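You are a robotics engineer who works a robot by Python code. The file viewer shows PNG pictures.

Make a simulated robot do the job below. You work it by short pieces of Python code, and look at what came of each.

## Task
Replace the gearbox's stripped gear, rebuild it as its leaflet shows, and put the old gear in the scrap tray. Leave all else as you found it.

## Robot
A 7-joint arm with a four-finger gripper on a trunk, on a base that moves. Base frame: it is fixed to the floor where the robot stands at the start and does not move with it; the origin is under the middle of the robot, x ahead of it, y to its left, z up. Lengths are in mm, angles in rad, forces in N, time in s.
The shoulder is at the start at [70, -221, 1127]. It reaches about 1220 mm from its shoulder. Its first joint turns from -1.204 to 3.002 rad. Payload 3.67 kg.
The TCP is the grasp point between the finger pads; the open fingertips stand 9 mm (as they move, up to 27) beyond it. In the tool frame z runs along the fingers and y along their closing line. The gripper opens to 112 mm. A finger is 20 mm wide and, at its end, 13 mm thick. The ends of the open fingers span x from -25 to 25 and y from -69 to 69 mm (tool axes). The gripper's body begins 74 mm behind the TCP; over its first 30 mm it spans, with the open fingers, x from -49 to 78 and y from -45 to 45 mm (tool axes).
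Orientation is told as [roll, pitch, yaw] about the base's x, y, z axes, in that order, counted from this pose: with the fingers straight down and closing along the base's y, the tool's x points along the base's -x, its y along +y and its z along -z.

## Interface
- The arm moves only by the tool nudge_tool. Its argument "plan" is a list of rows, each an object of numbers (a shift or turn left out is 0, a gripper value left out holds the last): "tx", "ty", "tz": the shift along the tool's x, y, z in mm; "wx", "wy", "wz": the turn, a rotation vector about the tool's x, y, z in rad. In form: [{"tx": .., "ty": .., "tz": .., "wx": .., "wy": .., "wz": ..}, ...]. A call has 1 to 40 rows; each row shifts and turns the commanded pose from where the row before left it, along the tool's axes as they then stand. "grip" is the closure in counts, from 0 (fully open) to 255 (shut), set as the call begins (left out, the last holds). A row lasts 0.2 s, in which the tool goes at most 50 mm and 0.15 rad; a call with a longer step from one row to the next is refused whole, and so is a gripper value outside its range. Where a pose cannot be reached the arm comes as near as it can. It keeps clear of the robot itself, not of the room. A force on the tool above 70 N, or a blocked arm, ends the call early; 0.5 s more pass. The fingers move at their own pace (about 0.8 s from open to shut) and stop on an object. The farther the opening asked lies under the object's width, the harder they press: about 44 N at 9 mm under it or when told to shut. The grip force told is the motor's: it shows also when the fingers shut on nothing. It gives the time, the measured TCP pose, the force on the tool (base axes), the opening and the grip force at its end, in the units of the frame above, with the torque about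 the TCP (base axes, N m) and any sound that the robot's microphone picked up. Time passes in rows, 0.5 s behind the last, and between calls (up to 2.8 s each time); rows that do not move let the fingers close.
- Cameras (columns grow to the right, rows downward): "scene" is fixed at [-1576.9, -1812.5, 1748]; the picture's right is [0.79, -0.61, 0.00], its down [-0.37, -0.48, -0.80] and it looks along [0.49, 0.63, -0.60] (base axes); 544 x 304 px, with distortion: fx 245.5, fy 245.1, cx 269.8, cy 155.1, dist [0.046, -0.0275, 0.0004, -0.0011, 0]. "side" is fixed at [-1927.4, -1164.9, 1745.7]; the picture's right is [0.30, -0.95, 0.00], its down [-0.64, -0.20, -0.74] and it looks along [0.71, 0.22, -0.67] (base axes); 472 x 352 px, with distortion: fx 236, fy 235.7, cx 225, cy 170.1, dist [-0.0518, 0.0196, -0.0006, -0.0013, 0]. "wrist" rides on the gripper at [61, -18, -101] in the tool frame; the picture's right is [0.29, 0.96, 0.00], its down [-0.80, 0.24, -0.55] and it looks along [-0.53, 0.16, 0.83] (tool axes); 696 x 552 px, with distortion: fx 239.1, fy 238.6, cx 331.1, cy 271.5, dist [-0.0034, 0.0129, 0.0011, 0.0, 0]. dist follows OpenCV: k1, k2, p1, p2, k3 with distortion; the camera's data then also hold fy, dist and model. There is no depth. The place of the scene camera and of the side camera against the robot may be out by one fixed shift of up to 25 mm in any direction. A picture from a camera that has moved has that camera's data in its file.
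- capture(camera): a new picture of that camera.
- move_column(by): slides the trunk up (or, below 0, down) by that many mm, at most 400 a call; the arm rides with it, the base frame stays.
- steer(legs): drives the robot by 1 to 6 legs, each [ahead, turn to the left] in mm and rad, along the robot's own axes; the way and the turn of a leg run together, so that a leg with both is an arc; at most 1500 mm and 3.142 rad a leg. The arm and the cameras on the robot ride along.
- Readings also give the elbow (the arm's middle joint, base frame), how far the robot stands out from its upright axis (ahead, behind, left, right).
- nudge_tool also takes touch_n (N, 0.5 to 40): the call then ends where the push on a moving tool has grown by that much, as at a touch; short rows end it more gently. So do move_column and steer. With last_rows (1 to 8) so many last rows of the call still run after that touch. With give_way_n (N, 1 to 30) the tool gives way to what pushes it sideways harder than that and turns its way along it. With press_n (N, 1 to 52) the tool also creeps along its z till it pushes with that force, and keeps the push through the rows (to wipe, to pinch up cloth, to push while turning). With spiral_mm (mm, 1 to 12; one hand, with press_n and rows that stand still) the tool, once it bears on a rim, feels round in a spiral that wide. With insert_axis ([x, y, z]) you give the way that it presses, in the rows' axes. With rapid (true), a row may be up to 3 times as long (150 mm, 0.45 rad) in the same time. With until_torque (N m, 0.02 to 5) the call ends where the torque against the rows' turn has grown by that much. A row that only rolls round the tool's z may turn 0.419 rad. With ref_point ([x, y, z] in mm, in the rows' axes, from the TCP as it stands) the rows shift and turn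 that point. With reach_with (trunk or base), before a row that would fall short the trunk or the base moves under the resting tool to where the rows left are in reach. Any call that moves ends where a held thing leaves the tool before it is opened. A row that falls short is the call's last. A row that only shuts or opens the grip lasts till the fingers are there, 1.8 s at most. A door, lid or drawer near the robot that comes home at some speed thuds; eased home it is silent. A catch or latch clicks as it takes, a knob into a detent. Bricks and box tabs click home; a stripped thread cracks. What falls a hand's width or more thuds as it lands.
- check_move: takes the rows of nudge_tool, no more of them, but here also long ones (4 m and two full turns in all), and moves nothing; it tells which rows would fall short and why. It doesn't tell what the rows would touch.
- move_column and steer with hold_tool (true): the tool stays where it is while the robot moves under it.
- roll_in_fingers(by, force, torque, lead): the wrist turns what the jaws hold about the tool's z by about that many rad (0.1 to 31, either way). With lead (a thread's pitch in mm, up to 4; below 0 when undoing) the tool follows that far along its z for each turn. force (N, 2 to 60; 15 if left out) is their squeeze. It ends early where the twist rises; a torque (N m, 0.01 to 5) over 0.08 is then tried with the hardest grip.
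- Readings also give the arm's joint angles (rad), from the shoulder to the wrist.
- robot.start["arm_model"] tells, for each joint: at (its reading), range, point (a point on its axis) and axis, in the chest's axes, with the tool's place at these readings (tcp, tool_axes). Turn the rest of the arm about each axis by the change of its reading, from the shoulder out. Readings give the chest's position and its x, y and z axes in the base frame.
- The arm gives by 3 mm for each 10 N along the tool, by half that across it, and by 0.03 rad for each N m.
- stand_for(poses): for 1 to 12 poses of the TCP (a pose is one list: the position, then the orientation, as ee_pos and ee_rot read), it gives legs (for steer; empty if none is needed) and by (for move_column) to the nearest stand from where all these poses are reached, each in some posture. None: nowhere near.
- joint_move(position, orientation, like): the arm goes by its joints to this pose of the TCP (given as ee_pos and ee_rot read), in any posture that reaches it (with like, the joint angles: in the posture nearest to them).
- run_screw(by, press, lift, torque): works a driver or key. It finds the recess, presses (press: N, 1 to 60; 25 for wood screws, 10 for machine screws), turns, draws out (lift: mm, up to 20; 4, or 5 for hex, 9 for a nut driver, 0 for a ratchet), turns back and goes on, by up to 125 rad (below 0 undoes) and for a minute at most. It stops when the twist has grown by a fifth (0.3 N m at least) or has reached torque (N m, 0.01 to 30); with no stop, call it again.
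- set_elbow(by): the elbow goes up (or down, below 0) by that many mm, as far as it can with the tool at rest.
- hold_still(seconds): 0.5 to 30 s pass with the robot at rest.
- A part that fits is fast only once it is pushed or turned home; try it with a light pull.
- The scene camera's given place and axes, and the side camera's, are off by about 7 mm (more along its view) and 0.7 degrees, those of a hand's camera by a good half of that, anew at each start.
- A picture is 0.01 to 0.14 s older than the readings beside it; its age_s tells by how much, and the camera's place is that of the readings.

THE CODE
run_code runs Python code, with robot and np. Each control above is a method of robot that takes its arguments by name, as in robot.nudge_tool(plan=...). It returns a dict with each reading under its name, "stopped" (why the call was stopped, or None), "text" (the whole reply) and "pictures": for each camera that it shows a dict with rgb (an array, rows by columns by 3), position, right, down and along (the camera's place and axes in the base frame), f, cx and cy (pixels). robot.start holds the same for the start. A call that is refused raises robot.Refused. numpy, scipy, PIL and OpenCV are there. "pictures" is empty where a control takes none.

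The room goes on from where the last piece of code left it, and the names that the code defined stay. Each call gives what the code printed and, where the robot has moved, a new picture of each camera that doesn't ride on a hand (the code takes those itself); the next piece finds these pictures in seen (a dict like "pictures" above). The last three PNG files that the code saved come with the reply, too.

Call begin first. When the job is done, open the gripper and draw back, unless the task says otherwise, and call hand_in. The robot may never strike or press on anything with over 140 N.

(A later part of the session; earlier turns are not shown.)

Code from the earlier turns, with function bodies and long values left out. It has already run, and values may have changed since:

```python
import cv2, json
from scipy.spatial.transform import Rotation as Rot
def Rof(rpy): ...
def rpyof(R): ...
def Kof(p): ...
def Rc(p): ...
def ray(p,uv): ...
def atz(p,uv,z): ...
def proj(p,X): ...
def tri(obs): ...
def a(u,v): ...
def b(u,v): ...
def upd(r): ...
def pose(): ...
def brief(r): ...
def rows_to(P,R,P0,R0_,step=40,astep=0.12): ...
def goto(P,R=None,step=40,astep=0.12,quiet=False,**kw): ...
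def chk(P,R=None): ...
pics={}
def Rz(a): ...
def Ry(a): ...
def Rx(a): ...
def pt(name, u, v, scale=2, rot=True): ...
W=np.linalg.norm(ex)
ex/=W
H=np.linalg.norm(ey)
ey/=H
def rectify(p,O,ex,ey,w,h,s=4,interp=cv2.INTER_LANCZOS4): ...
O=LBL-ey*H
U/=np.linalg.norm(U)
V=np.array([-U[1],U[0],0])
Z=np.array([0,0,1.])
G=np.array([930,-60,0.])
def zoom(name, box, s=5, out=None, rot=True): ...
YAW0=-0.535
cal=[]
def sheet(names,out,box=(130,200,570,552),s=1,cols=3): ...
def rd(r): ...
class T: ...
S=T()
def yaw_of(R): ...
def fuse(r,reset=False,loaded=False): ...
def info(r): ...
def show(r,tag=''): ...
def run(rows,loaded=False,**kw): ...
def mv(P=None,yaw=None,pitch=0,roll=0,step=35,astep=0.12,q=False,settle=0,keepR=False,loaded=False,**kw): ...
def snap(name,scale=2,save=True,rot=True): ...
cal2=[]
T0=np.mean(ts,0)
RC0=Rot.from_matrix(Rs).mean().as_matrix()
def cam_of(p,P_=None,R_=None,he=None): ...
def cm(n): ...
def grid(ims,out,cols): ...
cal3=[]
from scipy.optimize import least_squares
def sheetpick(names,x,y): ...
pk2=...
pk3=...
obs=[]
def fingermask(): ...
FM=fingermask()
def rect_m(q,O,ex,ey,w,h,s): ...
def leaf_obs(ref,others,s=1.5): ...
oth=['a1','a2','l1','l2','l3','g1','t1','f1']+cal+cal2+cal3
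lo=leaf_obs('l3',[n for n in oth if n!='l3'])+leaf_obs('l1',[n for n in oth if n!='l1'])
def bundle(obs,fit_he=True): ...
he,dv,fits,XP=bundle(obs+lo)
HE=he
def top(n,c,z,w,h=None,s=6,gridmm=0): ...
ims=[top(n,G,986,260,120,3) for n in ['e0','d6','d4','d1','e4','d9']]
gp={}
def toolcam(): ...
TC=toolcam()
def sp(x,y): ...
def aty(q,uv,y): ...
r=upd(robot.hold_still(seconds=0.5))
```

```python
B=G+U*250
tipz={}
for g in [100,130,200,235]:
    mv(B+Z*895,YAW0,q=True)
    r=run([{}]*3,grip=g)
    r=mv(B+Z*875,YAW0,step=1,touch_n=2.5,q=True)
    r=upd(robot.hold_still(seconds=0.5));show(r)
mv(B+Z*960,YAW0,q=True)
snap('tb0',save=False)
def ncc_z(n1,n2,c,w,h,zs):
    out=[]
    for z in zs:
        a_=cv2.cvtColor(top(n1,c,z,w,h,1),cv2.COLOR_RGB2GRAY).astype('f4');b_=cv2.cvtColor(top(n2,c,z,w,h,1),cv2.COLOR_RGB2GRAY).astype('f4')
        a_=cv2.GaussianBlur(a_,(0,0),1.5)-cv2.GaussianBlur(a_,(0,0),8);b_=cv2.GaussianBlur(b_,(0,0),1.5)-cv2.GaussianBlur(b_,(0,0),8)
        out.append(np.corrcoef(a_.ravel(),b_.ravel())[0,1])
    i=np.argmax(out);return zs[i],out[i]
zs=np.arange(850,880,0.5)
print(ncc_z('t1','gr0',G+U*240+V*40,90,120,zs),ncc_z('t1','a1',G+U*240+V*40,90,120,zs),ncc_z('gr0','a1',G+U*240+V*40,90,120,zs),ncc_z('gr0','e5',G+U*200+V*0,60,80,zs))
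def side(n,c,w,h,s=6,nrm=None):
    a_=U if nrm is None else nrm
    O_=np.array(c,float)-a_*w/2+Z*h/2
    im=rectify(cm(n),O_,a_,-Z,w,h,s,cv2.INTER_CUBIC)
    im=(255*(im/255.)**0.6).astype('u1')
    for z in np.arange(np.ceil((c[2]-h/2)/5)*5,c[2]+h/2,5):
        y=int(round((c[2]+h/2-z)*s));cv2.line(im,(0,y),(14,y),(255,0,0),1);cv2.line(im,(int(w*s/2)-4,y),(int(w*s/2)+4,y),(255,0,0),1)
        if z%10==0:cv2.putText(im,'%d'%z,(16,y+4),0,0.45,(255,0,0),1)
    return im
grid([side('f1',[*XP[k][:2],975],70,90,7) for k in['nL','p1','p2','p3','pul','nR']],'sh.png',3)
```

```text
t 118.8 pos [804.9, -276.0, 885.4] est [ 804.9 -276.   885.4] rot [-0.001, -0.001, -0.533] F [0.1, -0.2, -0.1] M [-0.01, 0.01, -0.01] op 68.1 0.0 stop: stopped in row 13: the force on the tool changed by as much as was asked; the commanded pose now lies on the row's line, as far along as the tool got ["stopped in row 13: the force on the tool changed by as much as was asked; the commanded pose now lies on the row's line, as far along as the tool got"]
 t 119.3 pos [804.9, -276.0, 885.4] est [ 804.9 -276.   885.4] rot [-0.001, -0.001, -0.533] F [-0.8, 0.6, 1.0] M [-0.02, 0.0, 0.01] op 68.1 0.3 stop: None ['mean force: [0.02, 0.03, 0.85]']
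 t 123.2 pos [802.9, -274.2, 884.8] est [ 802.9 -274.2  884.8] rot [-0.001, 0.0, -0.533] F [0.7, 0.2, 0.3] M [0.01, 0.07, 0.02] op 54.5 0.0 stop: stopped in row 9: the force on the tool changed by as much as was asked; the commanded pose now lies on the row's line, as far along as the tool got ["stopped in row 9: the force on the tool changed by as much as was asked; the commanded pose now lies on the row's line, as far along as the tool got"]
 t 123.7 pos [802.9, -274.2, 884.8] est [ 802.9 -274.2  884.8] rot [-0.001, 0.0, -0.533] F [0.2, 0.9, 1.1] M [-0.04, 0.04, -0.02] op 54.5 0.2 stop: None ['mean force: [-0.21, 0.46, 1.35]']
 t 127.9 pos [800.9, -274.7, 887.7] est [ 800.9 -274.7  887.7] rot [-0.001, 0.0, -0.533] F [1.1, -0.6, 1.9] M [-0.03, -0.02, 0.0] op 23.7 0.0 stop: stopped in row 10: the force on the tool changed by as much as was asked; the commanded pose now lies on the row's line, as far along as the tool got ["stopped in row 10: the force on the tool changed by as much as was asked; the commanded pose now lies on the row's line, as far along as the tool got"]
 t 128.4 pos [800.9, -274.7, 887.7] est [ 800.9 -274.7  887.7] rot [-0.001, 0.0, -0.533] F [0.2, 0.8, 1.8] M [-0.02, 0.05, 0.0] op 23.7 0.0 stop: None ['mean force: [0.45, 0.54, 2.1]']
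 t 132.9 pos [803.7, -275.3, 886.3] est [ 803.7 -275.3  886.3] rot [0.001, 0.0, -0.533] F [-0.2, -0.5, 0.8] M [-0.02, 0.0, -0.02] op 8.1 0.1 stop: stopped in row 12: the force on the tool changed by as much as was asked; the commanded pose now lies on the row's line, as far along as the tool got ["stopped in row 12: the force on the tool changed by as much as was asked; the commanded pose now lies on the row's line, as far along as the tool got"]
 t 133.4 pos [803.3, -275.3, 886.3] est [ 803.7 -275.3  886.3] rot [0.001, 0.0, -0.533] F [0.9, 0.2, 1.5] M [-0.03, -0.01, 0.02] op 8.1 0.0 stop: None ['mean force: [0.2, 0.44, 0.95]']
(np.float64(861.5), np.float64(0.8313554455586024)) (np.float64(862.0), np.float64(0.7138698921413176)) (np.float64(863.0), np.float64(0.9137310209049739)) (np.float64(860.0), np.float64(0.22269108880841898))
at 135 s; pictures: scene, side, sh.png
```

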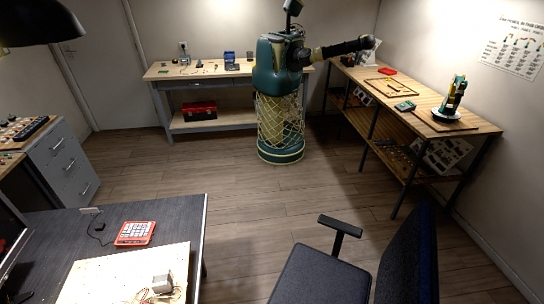

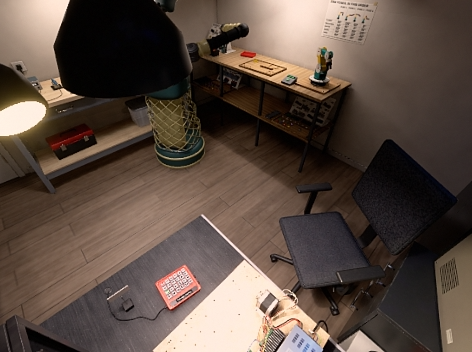

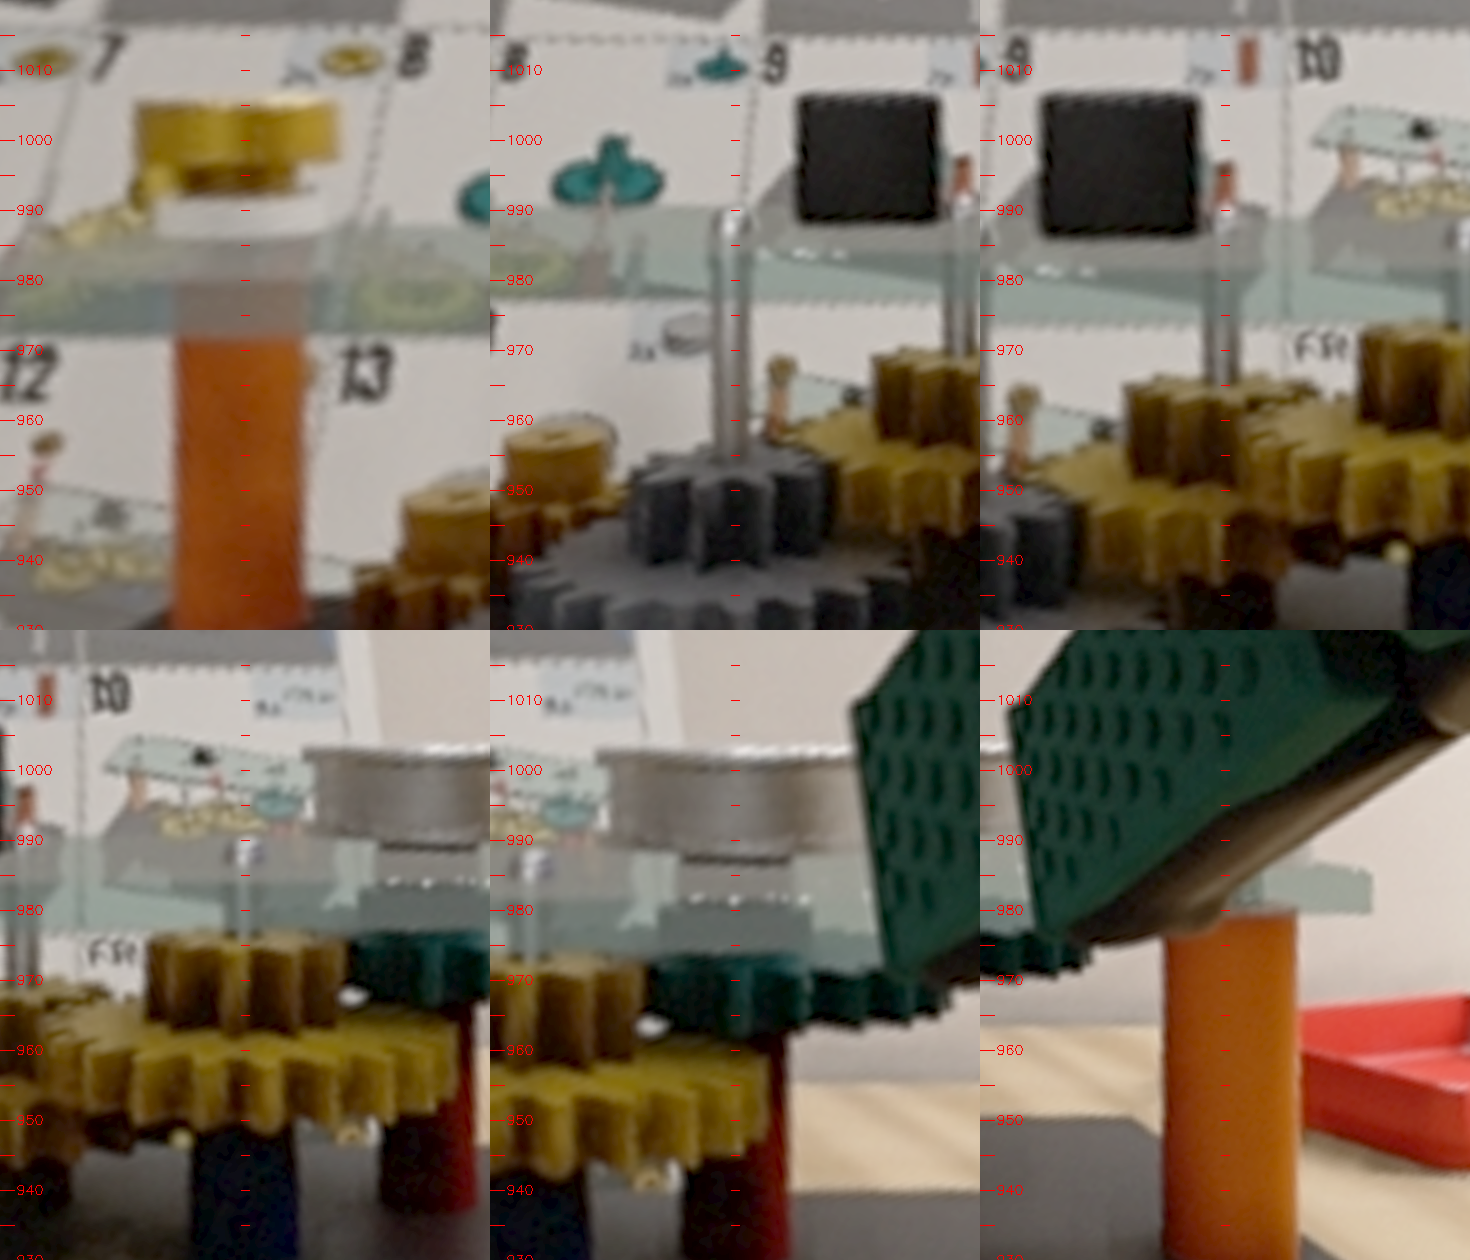

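```python
from scipy.ndimage import map_coordinates, gaussian_filter1d
TAB=862.
def cnt(w): return int(round(np.interp(w,[0,8.1,12.8,23.8,32.9,41.9,54.5,58.7,68.1,77,112],[255,235,225,200,180,160,130,120,100,80,0])))
def info(r):
    known=('time_s','ee_pos','ee_rot','force:','moment','opening','finger_force','joint angles','elbow','trunk travel','robot x','stands out','chest','joints allow')
    return [l for l in r['text'].split('\n') if not l.startswith(known) and l!=r['stopped']]
def show(r,tag=''):
    st=r['stopped'];st=st.replace("the force on the tool changed by as much as was asked; the commanded pose now lies on the row's line, as far along as the tool got",'TOUCH') if st else ''
    print(tag,'t',r['time_s'],'pos',r['ee_pos'],'est',S.P.round(1),'rot',r['ee_rot'],'F',r['force'],'M',r['moment'],'op',r['opening'],r['finger_force'],st,info(r) or '')
def hold(t=0.5,q=False):
    r=upd(robot.hold_still(seconds=t))
    if not q: show(r,'hold')
    return r
def grip(w,n=1,q=False,loaded=True):
    r=run([{}]*n,grip=cnt(w),loaded=loaded)
    if not q: show(r,'grip')
    return r
def sample(q,X):
    sh=X.shape[:-1];uv=proj(q,X.reshape(-1,3))
    im=q['rgb'].astype('f4')
    return np.stack([map_coordinates(im[...,c],[uv[:,1],uv[:,0]],order=1,mode='nearest') for c in range(3)],-1).reshape(*sh,3)
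def circ(q,c,rad,win=2.5,angs=None,fixr=False,A=None,ret=False,up=None):
    # fit a level circle (in the plane through c) to colour edges
    c=np.array(c,float);angs=np.linspace(0,2*np.pi,72,endpoint=False) if angs is None else np.array(angs)
    D=np.stack([np.cos(angs),np.sin(angs),0*angs],1)
    for it,wn in enumerate([win,win*0.6,1.2]):
        t=np.arange(-wn-1,wn+1.01,0.1)
        I=sample(q,c+D[:,None]*(rad+t)[None,:,None])
        g=np.linalg.norm(gaussian_filter1d(I,3,axis=1,order=1),axis=2);g[:,:10]=0;g[:,-10:]=0
        k=g.argmax(1);w=g.max(1);ok=(k>10)&(k<len(t)-11)&(w>0.5)
        E=(c+D*(rad+t[k])[:,None])[ok]
        def f(x): return np.linalg.norm(E[:,:2]-x[:2],axis=1)-(rad if fixr else x[2])
        s=least_squares(f,[c[0],c[1],rad],loss='cauchy',f_scale=0.25)
        c[:2]=s.x[:2];rad=rad if fixr else s.x[2]
    return c,rad,int((np.abs(s.fun)<0.4).sum())
def view(q,c,w=60,s=8,circles=(),ax=None,gam=1):
    c=np.array(c,float);a_,b_=ax or (U,V)
    im=rectify(q,c-a_*w/2+b_*w/2,a_,-b_,w,w,s,cv2.INTER_CUBIC)
    im=np.ascontiguousarray((255*(im/255.)**gam).astype('u1'))
    cv2.drawMarker(im,(int(w*s/2),int(w*s/2)),(255,0,0),cv2.MARKER_CROSS,14,1)
    for r_ in circles:
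        for t in np.linspace(0,2*np.pi,36,endpoint=False): cv2.circle(im,(int(round((w/2+r_*np.cos(t))*s)),int(round((w/2+r_*np.sin(t))*s))),1,(255,0,0),-1)
    return im
for n in ['d0','d1','d2','d4','d9','d11','e0','e3','e5']:
    print(n,circ(cm(n),XP['pul'],19),circ(cm(n),XP['nR'],13.7))
PUL=XP['pul'].copy()
mv(B+Z*1070,YAW0,q=True)
grip(52,q=True,loaded=False)
mv([PUL[0],PUL[1],1070],0.0)
mv([PUL[0],PUL[1],1040],0.0,step=10);hold()
snap('p0')
c,rad,k=circ(cm('p0'),PUL,19);print(c,rad,k)
grid([view(cm('p0'),c,80,8,[rad])],'sh.png',1)
```

```text
d0 (array([ 915.352, -118.609, 1002.915]), np.float64(19.462605988791054), 72) (array([ 862.477, -129.994, 1005.527]), np.float64(13.49248402402723), 52)
d1 (array([ 915.142, -118.645, 1002.915]), np.float64(19.517988057516675), 72) (array([ 862.36 , -130.113, 1005.527]), np.float64(13.524093868180932), 60)
d2 (array([ 915.159, -118.417, 1002.915]), np.float64(19.543122284031202), 69) (array([ 862.698, -129.741, 1005.527]), np.float64(13.470230722882787), 51)
d4 (array([ 915.161, -118.665, 1002.915]), np.float64(19.60871575186282), 68) (array([ 862.137, -130.507, 1005.527]), np.float64(14.039034431412647), 49)
d9 (array([ 915.303, -118.35 , 1002.915]), np.float64(19.498263705226208), 66) (array([ 861.174, -131.158, 1005.527]), np.float64(15.233880595811332), 24)
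d11 (array([ 915.293, -118.565, 1002.915]), np.float64(19.5703176917234), 64) (array([ 862.683, -129.946, 1005.527]), np.float64(13.17550434725381), 71)
e0 (array([ 915.452, -118.794, 1002.915]), np.float64(19.626086140396424), 59) (array([ 863.139, -130.18 , 1005.527]), np.float64(13.214955659550341), 62)
e3 (array([ 915.306, -118.6  , 1002.915]), np.float64(19.503426153042263), 60) (array([ 863.1  , -130.065, 1005.527]), np.float64(12.837516805459883), 37)
e5 (array([ 915.323, -118.715, 1002.915]), np.float64(19.521830592282015), 64) (array([ 862.947, -130.246, 1005.527]), np.float64(13.1031308922446), 60)
 t 138.2 pos [913.6, -118.1, 1068.8] est [ 914.9 -118.5 1069.7] rot [-0.001, 0.0, 0.001] F [-1.1, 0.6, -0.2] M [0.02, 0.0, 0.04] op 52.4 0.0  
 t 139.2 pos [914.3, -119.0, 1038.7] est [ 915.1 -118.7 1039.7] rot [0.001, -0.002, 0.001] F [-0.9, -0.5, -0.7] M [-0.03, -0.02, 0.0] op 52.4 0.0  
hold t 139.7 pos [914.3, -118.9, 1038.9] est [ 915.1 -118.7 1039.7] rot [0.001, -0.002, 0.001] F [0.0, 0.4, 1.3] M [-0.04, 0.02, 0.01] op 52.4 0.0  ['mean force: [-0.24, -0.41, 0.1]']
[ 917.187 -117.93  1002.915] 19.40848030502135 45
at 140 s; pictures: scene, side, p0.png, sh.png
```

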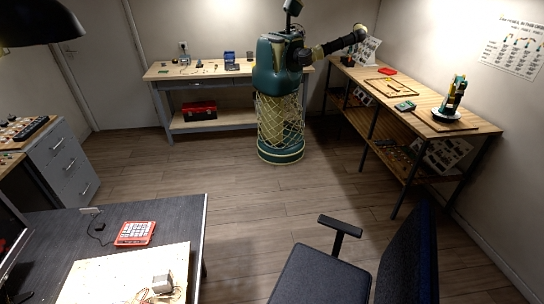

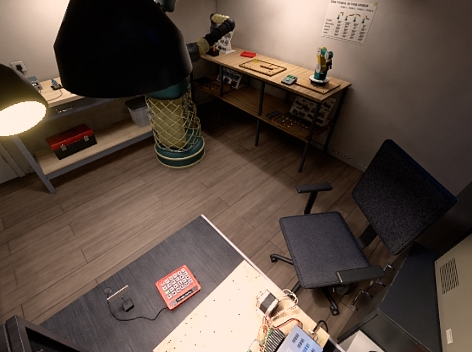

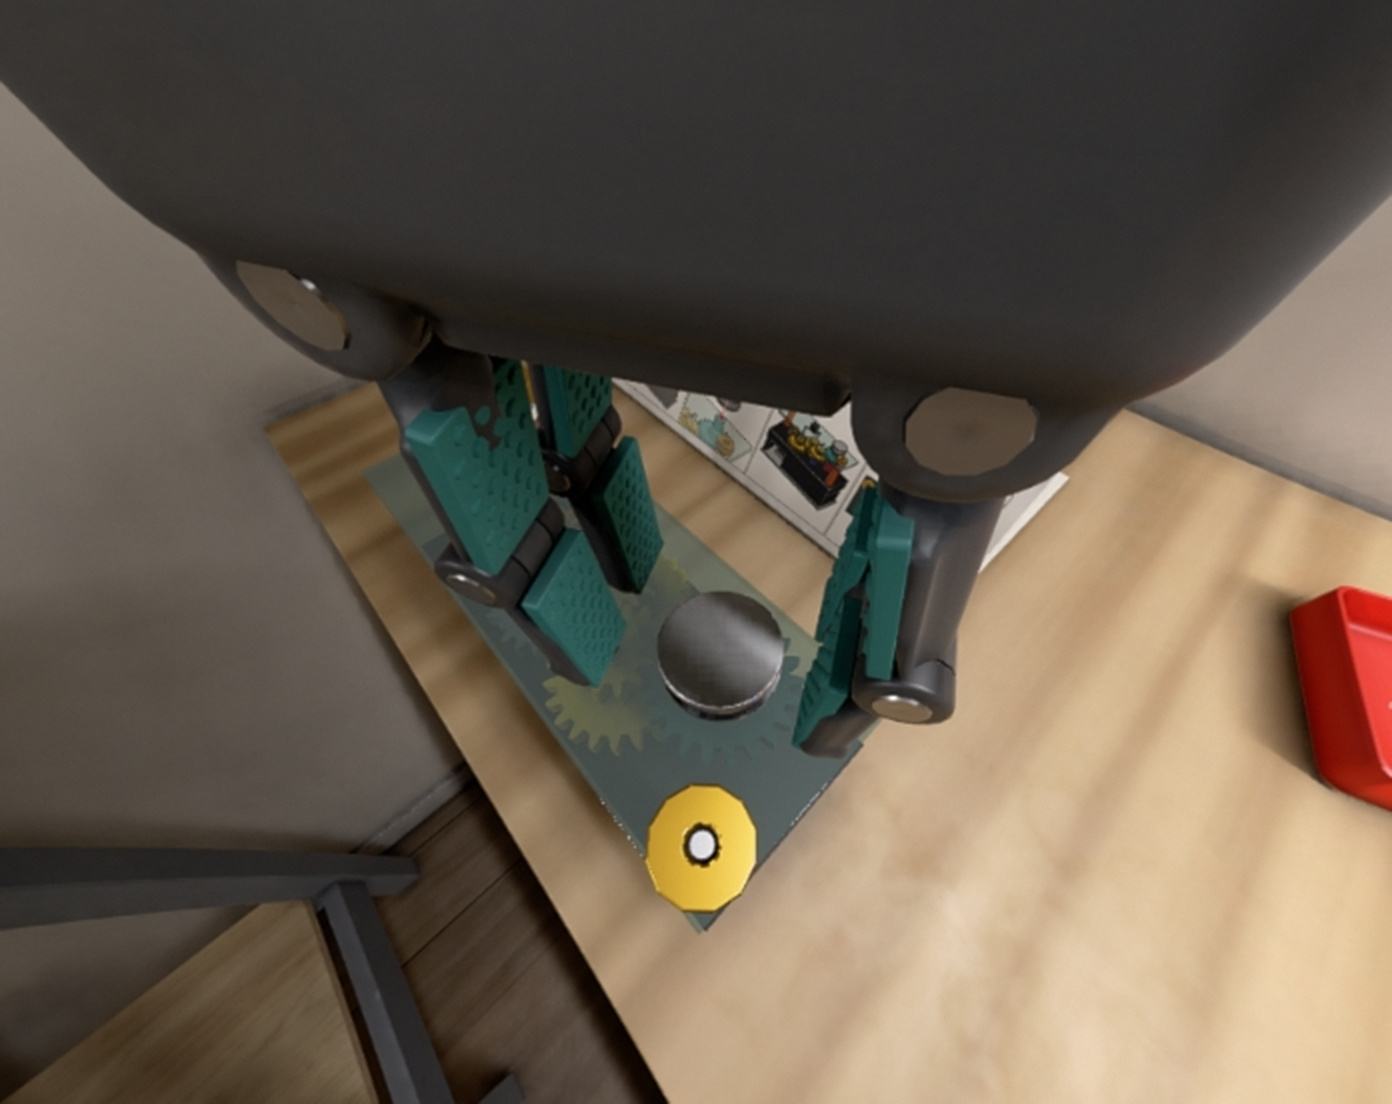

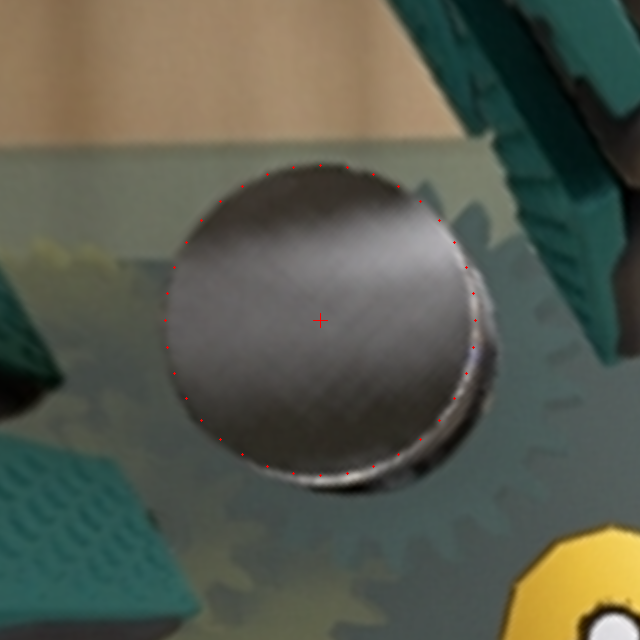

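```python
mv([916.7,-118.0,1025],0.0,step=5,q=True)
mv([916.7,-118.0,1014],0.0,step=3,touch_n=4);hold()
snap('p1')
c,rad,k=circ(cm('p1'),PUL,19.5);print(c,rad,k)
c2,rad2,k=circ(cm('p1'),XP['nR'],13.3);print(c2,rad2,k)
grid([view(cm('p1'),c,80,8,[rad])],'sh.png',1)
```

```text
t 141.8 pos [916.8, -118.7, 1013.6] est [ 916.7 -118.1 1013.9] rot [0.001, -0.002, 0.001] F [0.2, -0.3, -0.5] M [0.05, 0.0, 0.01] op 52.4 0.0  
hold t 142.3 pos [916.8, -118.6, 1013.8] est [ 916.7 -118.1 1013.9] rot [0.001, -0.002, 0.001] F [-0.7, 0.1, -0.5] M [0.01, -0.01, -0.02] op 52.4 0.1  ['mean force: [-0.1, 0.0, 0.07]']
[ 915.554 -117.853 1002.915] 19.794435944621664 54
[ 862.899 -129.467 1005.527] 13.257644731957905 64
at 142 s; pictures: scene, side, p1.png, sh.png
```

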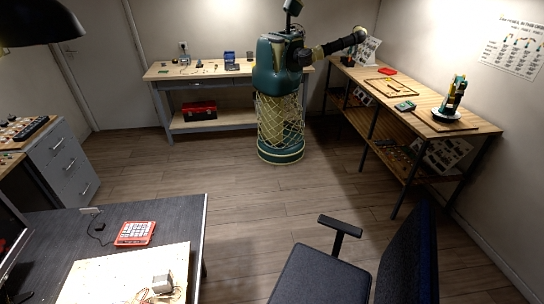

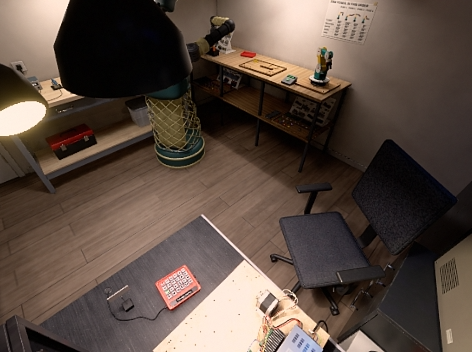

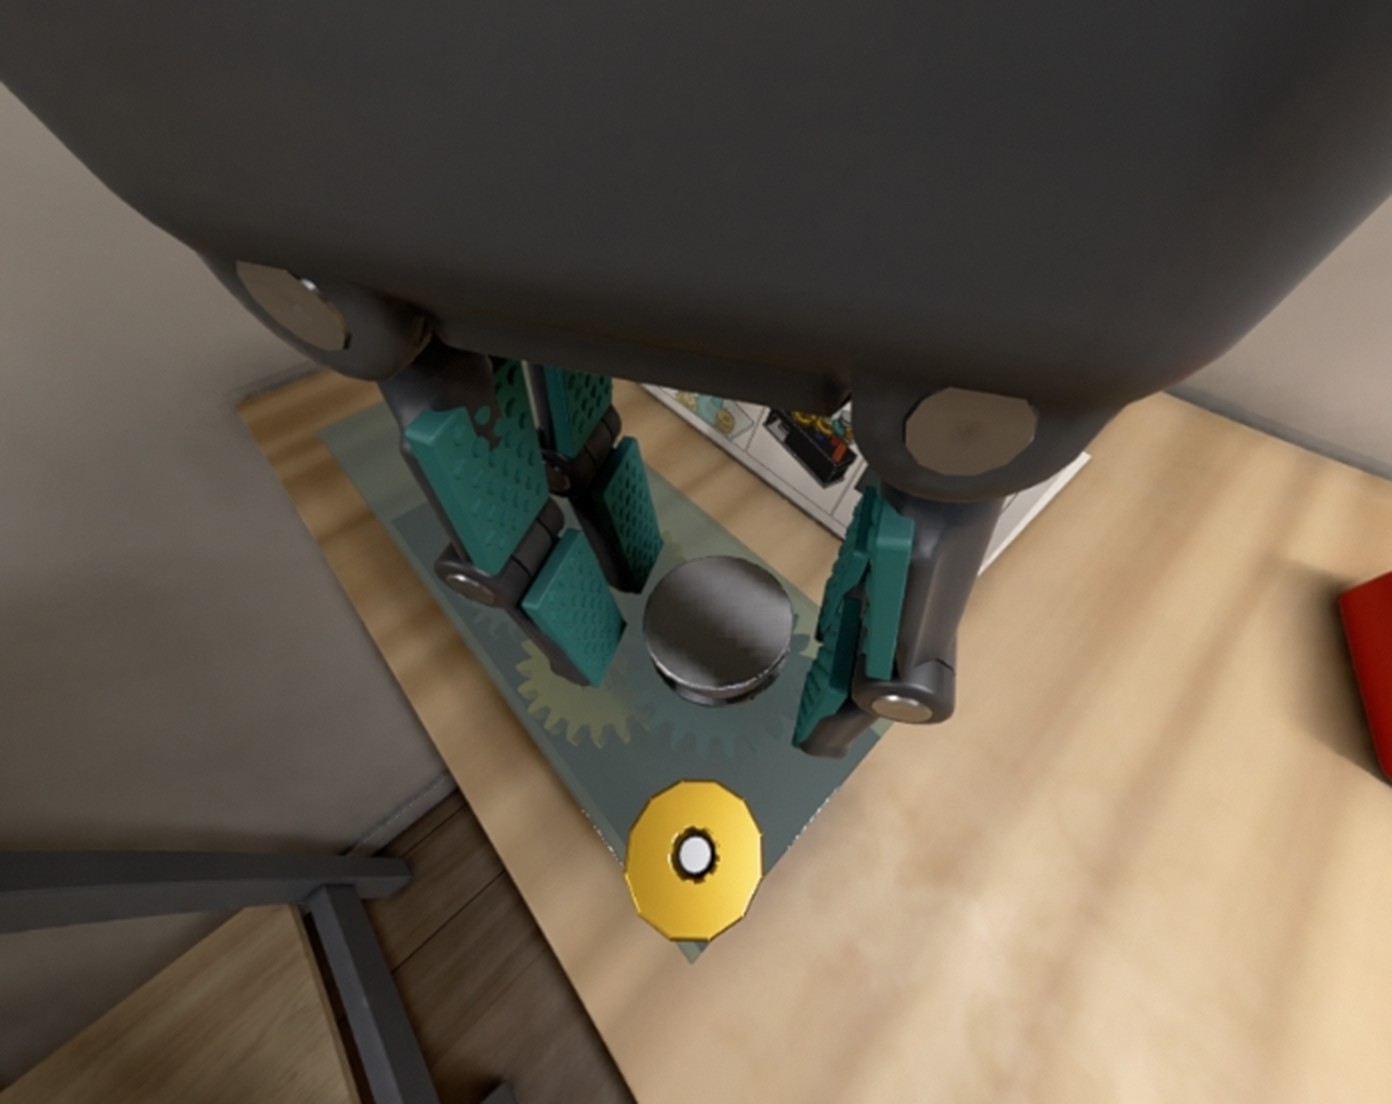

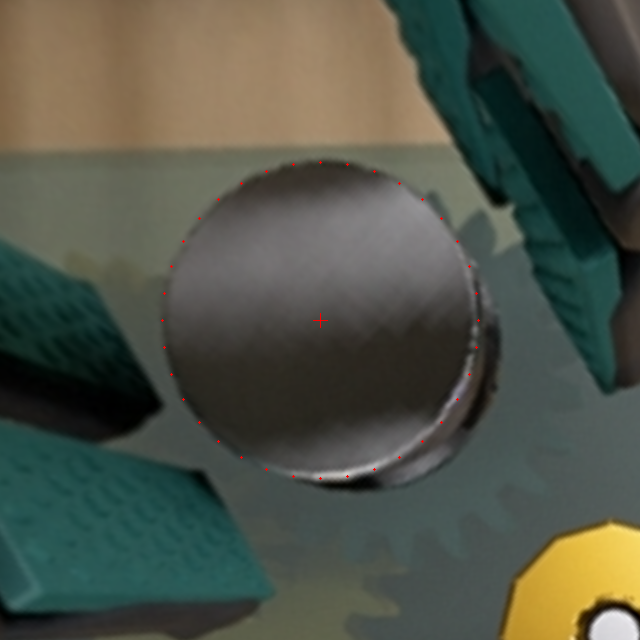

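```python
mv([915.8,-117.9,1014],0.0,q=True)
grip(42,2);grip(30,3);hold()
snap('p2',save=False)
print(circ(cm('p2'),PUL,19.5),circ(cm('p2'),XP['nR'],13.3))
for i in range(8):
    r=mv(S.P+Z*1.5,keepR=True,loaded=True,settle=2)
    if r['force'][2]<-22:break
snap('p3')
print(circ(cm('p3'),XP['nR'],13.3))
```

```text
grip t 143.5 pos [914.9, -117.7, 1014.3] est [ 915.7 -117.8 1014. ] rot [-0.002, 0.001, -0.001] F [-0.4, -0.1, -0.7] M [0.05, -0.03, -0.05] op 41.5 0.1  ['mean force: [0.02, -0.01, 0.14]']
grip t 144.7 pos [914.6, -117.6, 1014.0] est [ 915.7 -117.8 1014. ] rot [-0.002, 0.001, -0.001] F [0.5, 0.9, 0.5] M [0.0, 0.0, 0.0] op 37.9 25.6  ['mean force: [0.04, -0.11, 0.49]']
hold t 145.2 pos [914.6, -117.6, 1014.0] est [ 915.7 -117.8 1014. ] rot [-0.002, 0.001, -0.001] F [-0.7, -0.2, 0.9] M [0.02, 0.03, -0.01] op 37.9 25.9  ['mean force: [-0.11, 0.19, 0.97]']
(array([ 916.684, -117.538, 1002.915]), np.float64(19.52434138374351), 50) (array([ 863.276, -129.603, 1005.527]), np.float64(13.290440208573639), 61)
 t 145.9 pos [915.7, -118.1, 1012.8] est [ 915.7 -117.8 1015.5] rot [-0.002, 0.001, -0.001] F [0.8, -0.3, -2.3] M [0.01, 0.0, -0.02] op 37.9 25.8  ['mean force: [-0.19, -0.1, -1.87]']
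 t 146.6 pos [915.7, -118.1, 1012.9] est [ 915.7 -117.8 1017. ] rot [-0.001, 0.001, 0.001] F [0.6, -0.4, -5.7] M [0.07, 0.0, 0.0] op 37.9 26.7  ['mean force: [0.26, -1.03, -5.48]']
 t 147.6 pos [916.7, -116.5, 1018.9] est [ 915.7 -117.8 1018.5] rot [-0.002, 0.001, 0.001] F [0.5, -0.5, -0.6] M [0.02, -0.07, 0.0] op 37.9 26.6  ['mean force: [-0.32, 0.05, -0.59]', 'heard: pop']
 t 148.3 pos [916.4, -118.2, 1019.6] est [ 915.7 -117.8 1020. ] rot [-0.002, 0.001, -0.001] F [0.9, -0.1, -0.3] M [-0.02, 0.01, 0.0] op 37.9 26.4  ['mean force: [-0.08, -0.23, -0.25]']
 t 149.0 pos [916.6, -117.6, 1022.6] est [ 915.7 -117.8 1021.5] rot [-0.002, 0.001, -0.001] F [-1.2, 0.2, -0.8] M [-0.02, -0.04, 0.0] op 37.9 26.5  ['mean force: [0.05, -0.28, -0.26]']
 t 149.7 pos [916.6, -118.1, 1022.5] est [ 915.7 -117.8 1023. ] rot [-0.002, 0.001, -0.001] F [-0.9, 0.8, -0.2] M [0.02, -0.01, 0.03] op 37.9 26.7  ['mean force: [0.39, -0.32, -0.43]']
 t 150.4 pos [915.9, -117.7, 1024.4] est [ 915.7 -117.8 1024.5] rot [-0.002, 0.001, -0.001] F [0.3, 0.0, -0.7] M [-0.02, 0.03, 0.01] op 37.9 26.4  ['mean force: [0.11, -0.1, -0.05]']
 t 151.1 pos [915.9, -117.1, 1026.1] est [ 915.7 -117.8 1026. ] rot [-0.002, 0.001, -0.001] F [0.1, -0.8, -0.9] M [-0.03, -0.02, 0.01] op 37.9 26.4  ['mean force: [-0.12, -0.04, -0.26]']
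(array([ 862.829, -129.053, 1005.527]), np.float64(13.20623196019438), 62)
at 151 s; pictures: scene, side, p3.png
```

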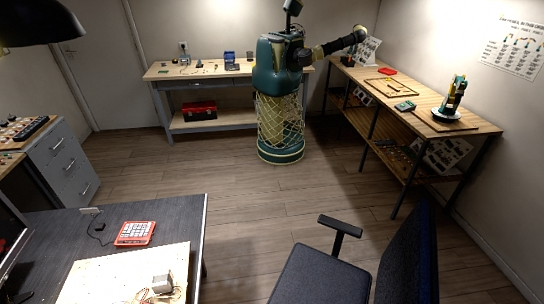

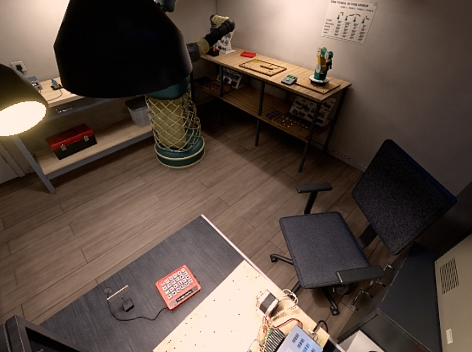

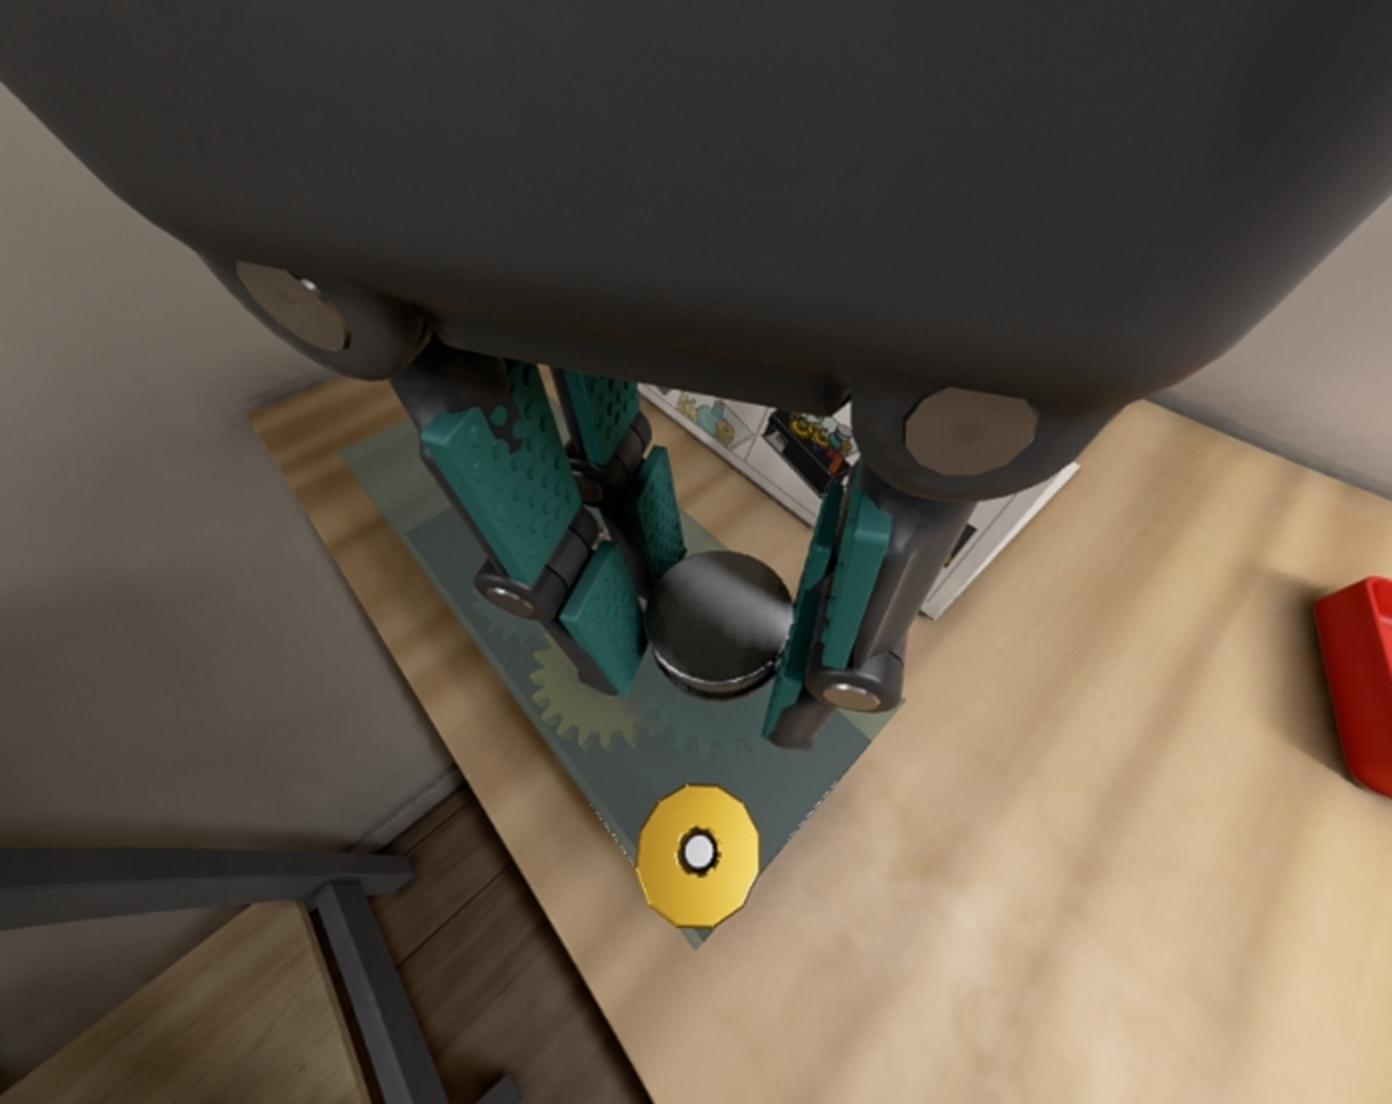

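```python
def uv_(X): X=np.array(X);return np.array([(X-G)@U,(X-G)@V,X[2]]).round(1)
def W_(u,v,z): return G+U*u+V*v+Z*z
def toolq(n):
    q=dict(TC);q['rgb']=pics[n]['rgb'];return q
print('in hand',circ(toolq('p2'),[0,0,11],19.5),circ(toolq('p3'),[0,0,11],19.5))
mv(S.P+Z*8,keepR=True,step=4,q=True);snap('p4',save=False)
mv([S.P[0],S.P[1],1070],0,q=True);snap('p5')
for nm,x in [('front',(250,1030)),('front',(0,930)),('tray',(1005,790)),('tray',(1030,1100)),('scrap',(716,598)),('scrap',(895,590)),('gb',(303,903)),('gb',(401,752)),('leafbase',(580,458))]:
    print(nm,uv_(atz(cm('t1'),pt('t1',*x)[1],TAB)))
for k in pk2: print(k,uv_(XP[k]))
```

```text
in hand (array([-0.942,  0.316, 11.   ]), np.float64(19.51472249546828), 56) (array([-0.93 ,  0.306, 11.   ]), np.float64(19.494087651315322), 56)
front [124.  -91.6 862. ]
front [-43.7 -93.1 862. ]
tray [516.  152.3 862. ]
tray [525.1   6.5 862. ]
scrap [279.9 235.  862. ]
scrap [425.4 288.9 862. ]
gb [106.5 -41.5 862. ]
gb [104.4  48.1 862. ]
leafbase [ 90.5 351.  862. ]
pul [  57.9   17.3 1002.9]
nR [  94.1  -22.1 1005.5]
p3 [ 26.3  -7.3 988.5]
p2 [ -6.   16.1 988.8]
p1 [-37.6  -8.5 987.7]
nL [-106.2   30.5 1005.4]
at 153 s; pictures: scene, side, p5.png
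```

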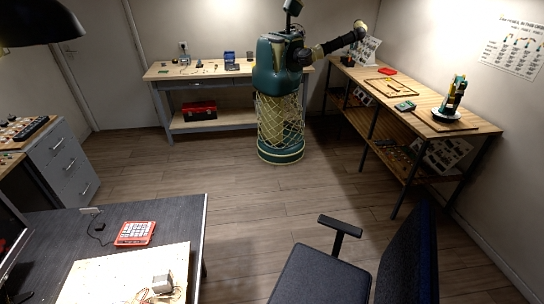

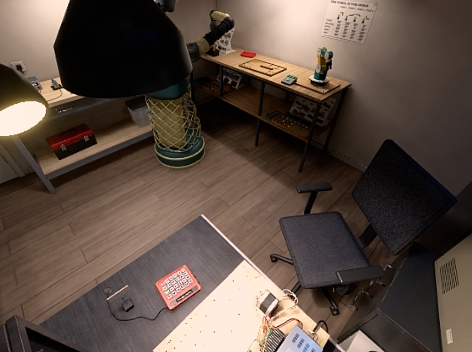

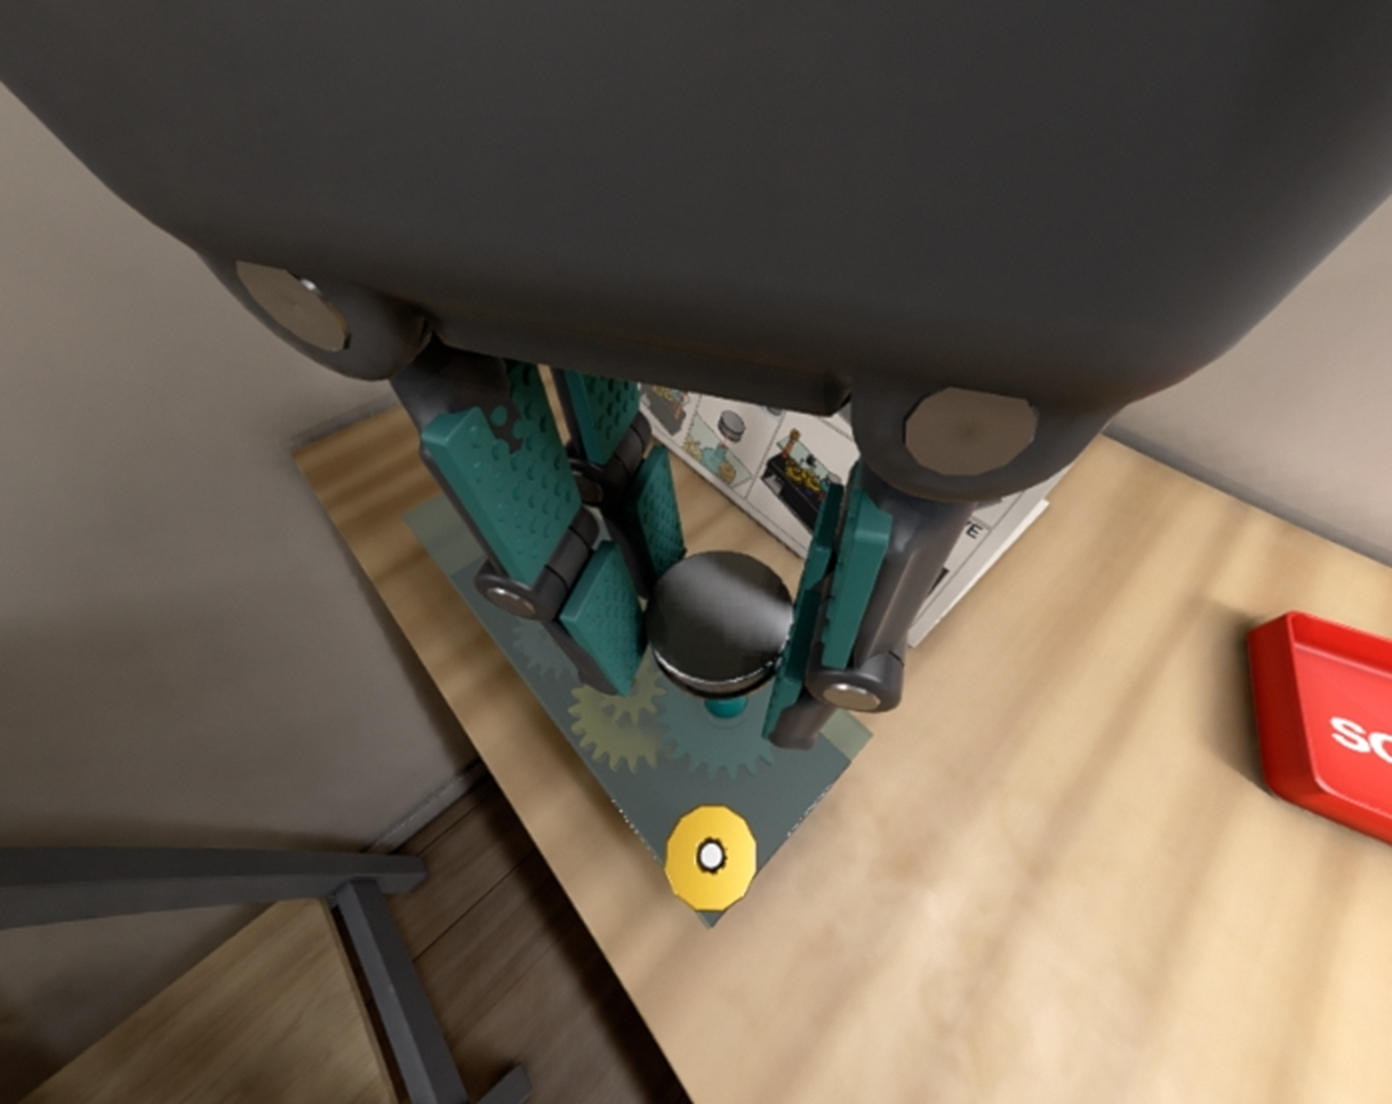

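```python
park={}
def setdown(name,u,v,zexp,w_open,yaw=YAW0,ztravel=1075,touch=2.5):
    mv([S.P[0],S.P[1],max(ztravel,S.P[2])],q=True)
    mv(W_(u,v,S.P[2]),yaw,q=True,step=30)
    mv(W_(u,v,zexp+20),yaw,q=True,step=30)
    mv(W_(u,v,zexp+6),yaw,q=True,step=7)
    r=mv(W_(u,v,zexp-8),yaw,step=1,touch_n=touch)
    hold()
    if not r['stopped']: print('NO TOUCH');return
    park[name]=dict(P=S.P.copy(),yaw=yaw,op=r['opening'])
    snap(name+'_down',save=False)
    grip(w_open,2)
    snap(name+'_open',save=False)
    mv(S.P+Z*12,keepR=True,step=4,q=True)
    mv(S.P+Z*40,keepR=True,step=20,q=True)
    snap(name+'_up')
setdown('pul',200,-40,890,50)
```

```text
t 160.0 pos [793.8, -211.3, 887.1] est [ 793.8 -211.3  887.1] rot [-0.004, 0.0, -0.537] F [0.0, -0.2, 0.7] M [0.0, 0.01, 0.03] op 37.9 26.5 stopped in row 10: TOUCH 
hold t 160.5 pos [793.8, -211.2, 887.0] est [ 793.8 -211.3  887.1] rot [-0.003, 0.0, -0.537] F [-0.5, -1.5, 0.5] M [0.03, 0.01, 0.01] op 37.9 26.0  ['mean force: [-0.44, -0.47, 0.42]']
grip t 161.2 pos [794.0, -211.7, 886.6] est [ 793.8 -211.3  887.1] rot [-0.003, 0.0, -0.537] F [0.4, -0.1, -0.6] M [-0.01, -0.03, 0.01] op 49.6 0.1  ['mean force: [-0.24, -0.05, 0.13]']
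at 163 s; pictures: scene, side, pul_up.png
```

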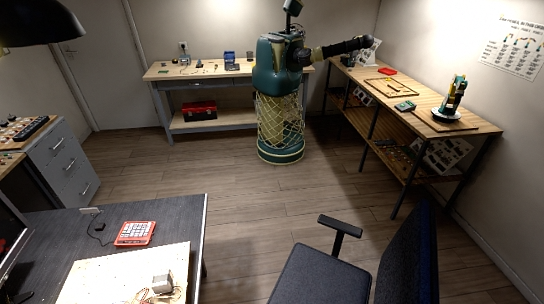

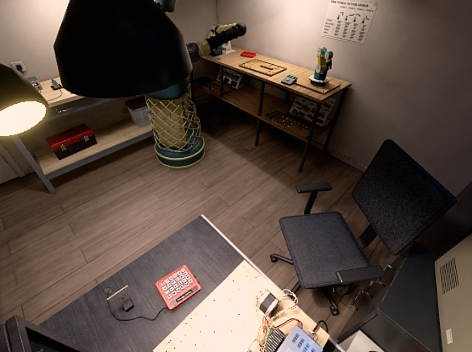

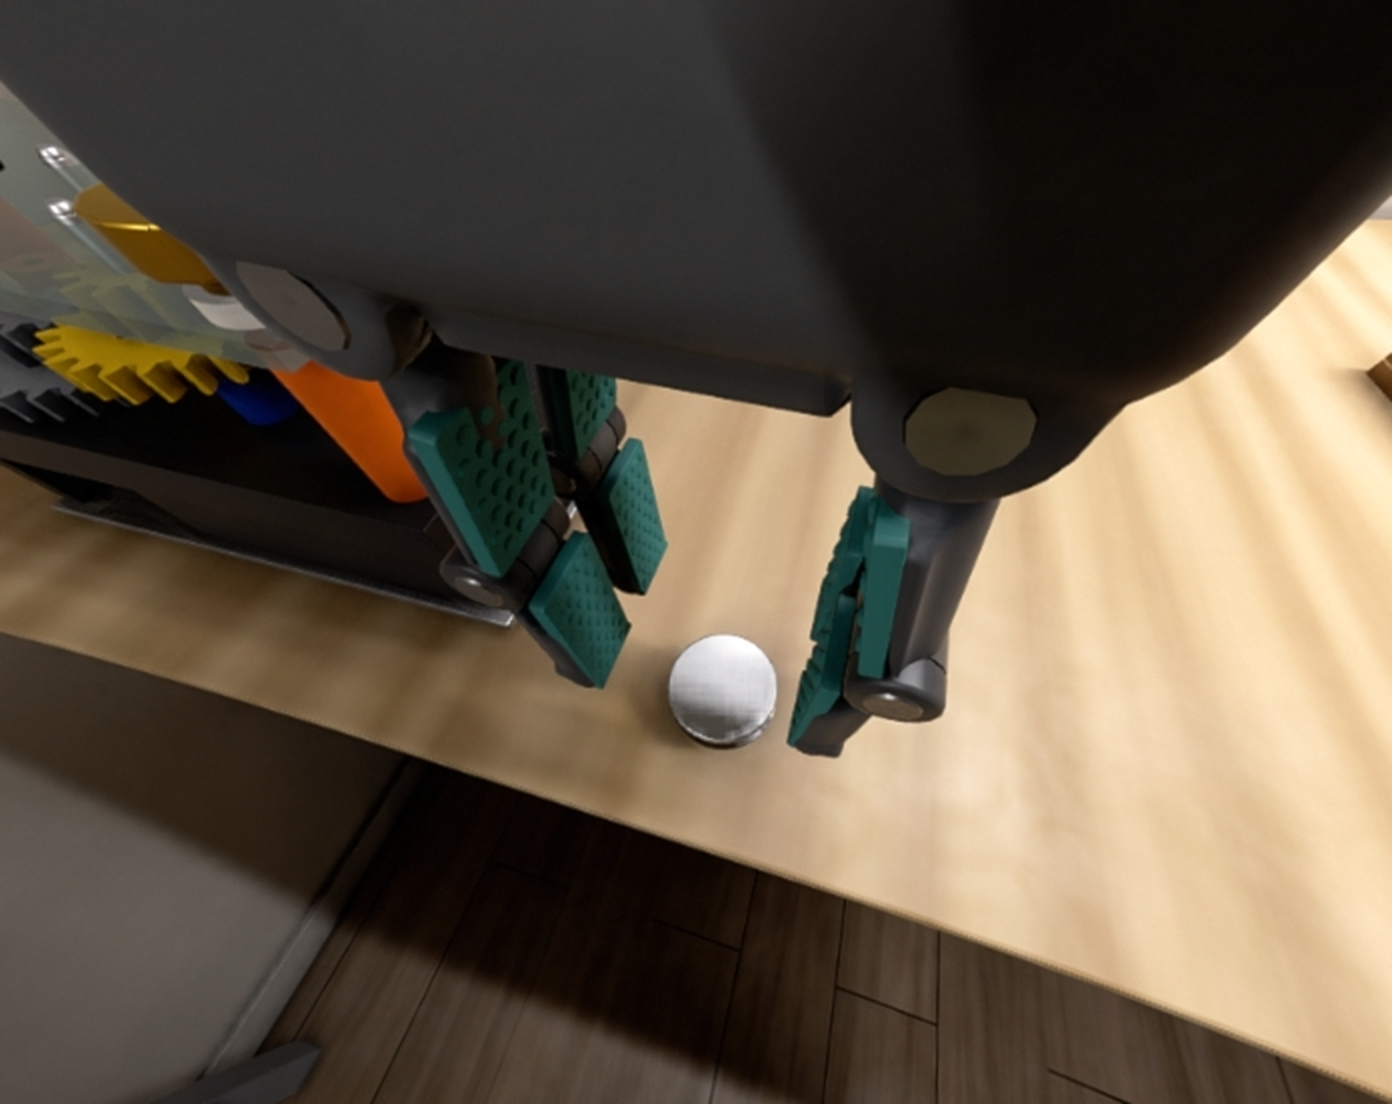

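```python
NR=np.array([862.8,-130.0,1005.5]);NL=XP['nL'].copy()
def servo(name,C,rad,off=(0,0),tol=0.35,n=3,win=2.5,fixr=False,angs=None):
    # bring the tool axis over a level circle seen in the hand camera
    for i in range(n):
        hold(q=True);snap(name,save=False)
        c,r_,k=circ(cm(name),C,rad,win=win,fixr=fixr,angs=angs)
        ax=S.P+S.R[:,2]*((C[2]-S.P[2])/S.R[2,2])+S.R[:,0]*off[0]+S.R[:,1]*off[1]
        e=c-ax;e[2]=0
        print('servo',c.round(2),round(r_,2),k,'err',e[:2].round(2))
        if np.linalg.norm(e)<tol or i==n-1 or np.linalg.norm(e)>4:break
        mv(S.P+e*0.9,keepR=True,q=True)
    return c
mv([S.P[0],S.P[1],1075],q=True)
grip(38,q=True,loaded=False)
mv([NR[0],NR[1],1075],-1.6,q=True)
mv([NR[0],NR[1],1040],step=12)
servo('n0',NR,13.3,n=2)
mv([S.P[0],S.P[1],1020],step=3,touch_n=4)
c=servo('n1',NR,13.3)
snap('n1')
grid([view(cm('n1'),c,50,12,[13.3,4])],'sh.png',1)
```

```text
t 168.1 pos [861.6, -129.0, 1040.1] est [ 862.6 -129.9 1040. ] rot [0.0, 0.006, -1.601] F [0.3, -0.2, 0.0] M [-0.01, 0.01, 0.01] op 37.6 0.1  
servo [ 863.11 -130.31 1005.5 ] 13.02 71 err [ 0.48 -0.49]
servo [ 863.16 -130.2  1005.5 ] 13.01 69 err [ 0.19 -0.  ]
 t 171.5 pos [862.7, -132.5, 1019.0] est [ 862.9 -130.5 1019.9] rot [0.001, 0.006, -1.6] F [-0.5, -0.1, -0.5] M [0.0, 0.03, -0.03] op 37.6 0.1  
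servo [ 862.89 -129.96 1005.5 ] 13.14 70 err [-0.04  0.54]
servo [ 862.54 -130.05 1005.5 ] 13.06 68 err [-0.31 -0.07]
at 173 s; pictures: scene, side, n1.png, sh.png
```

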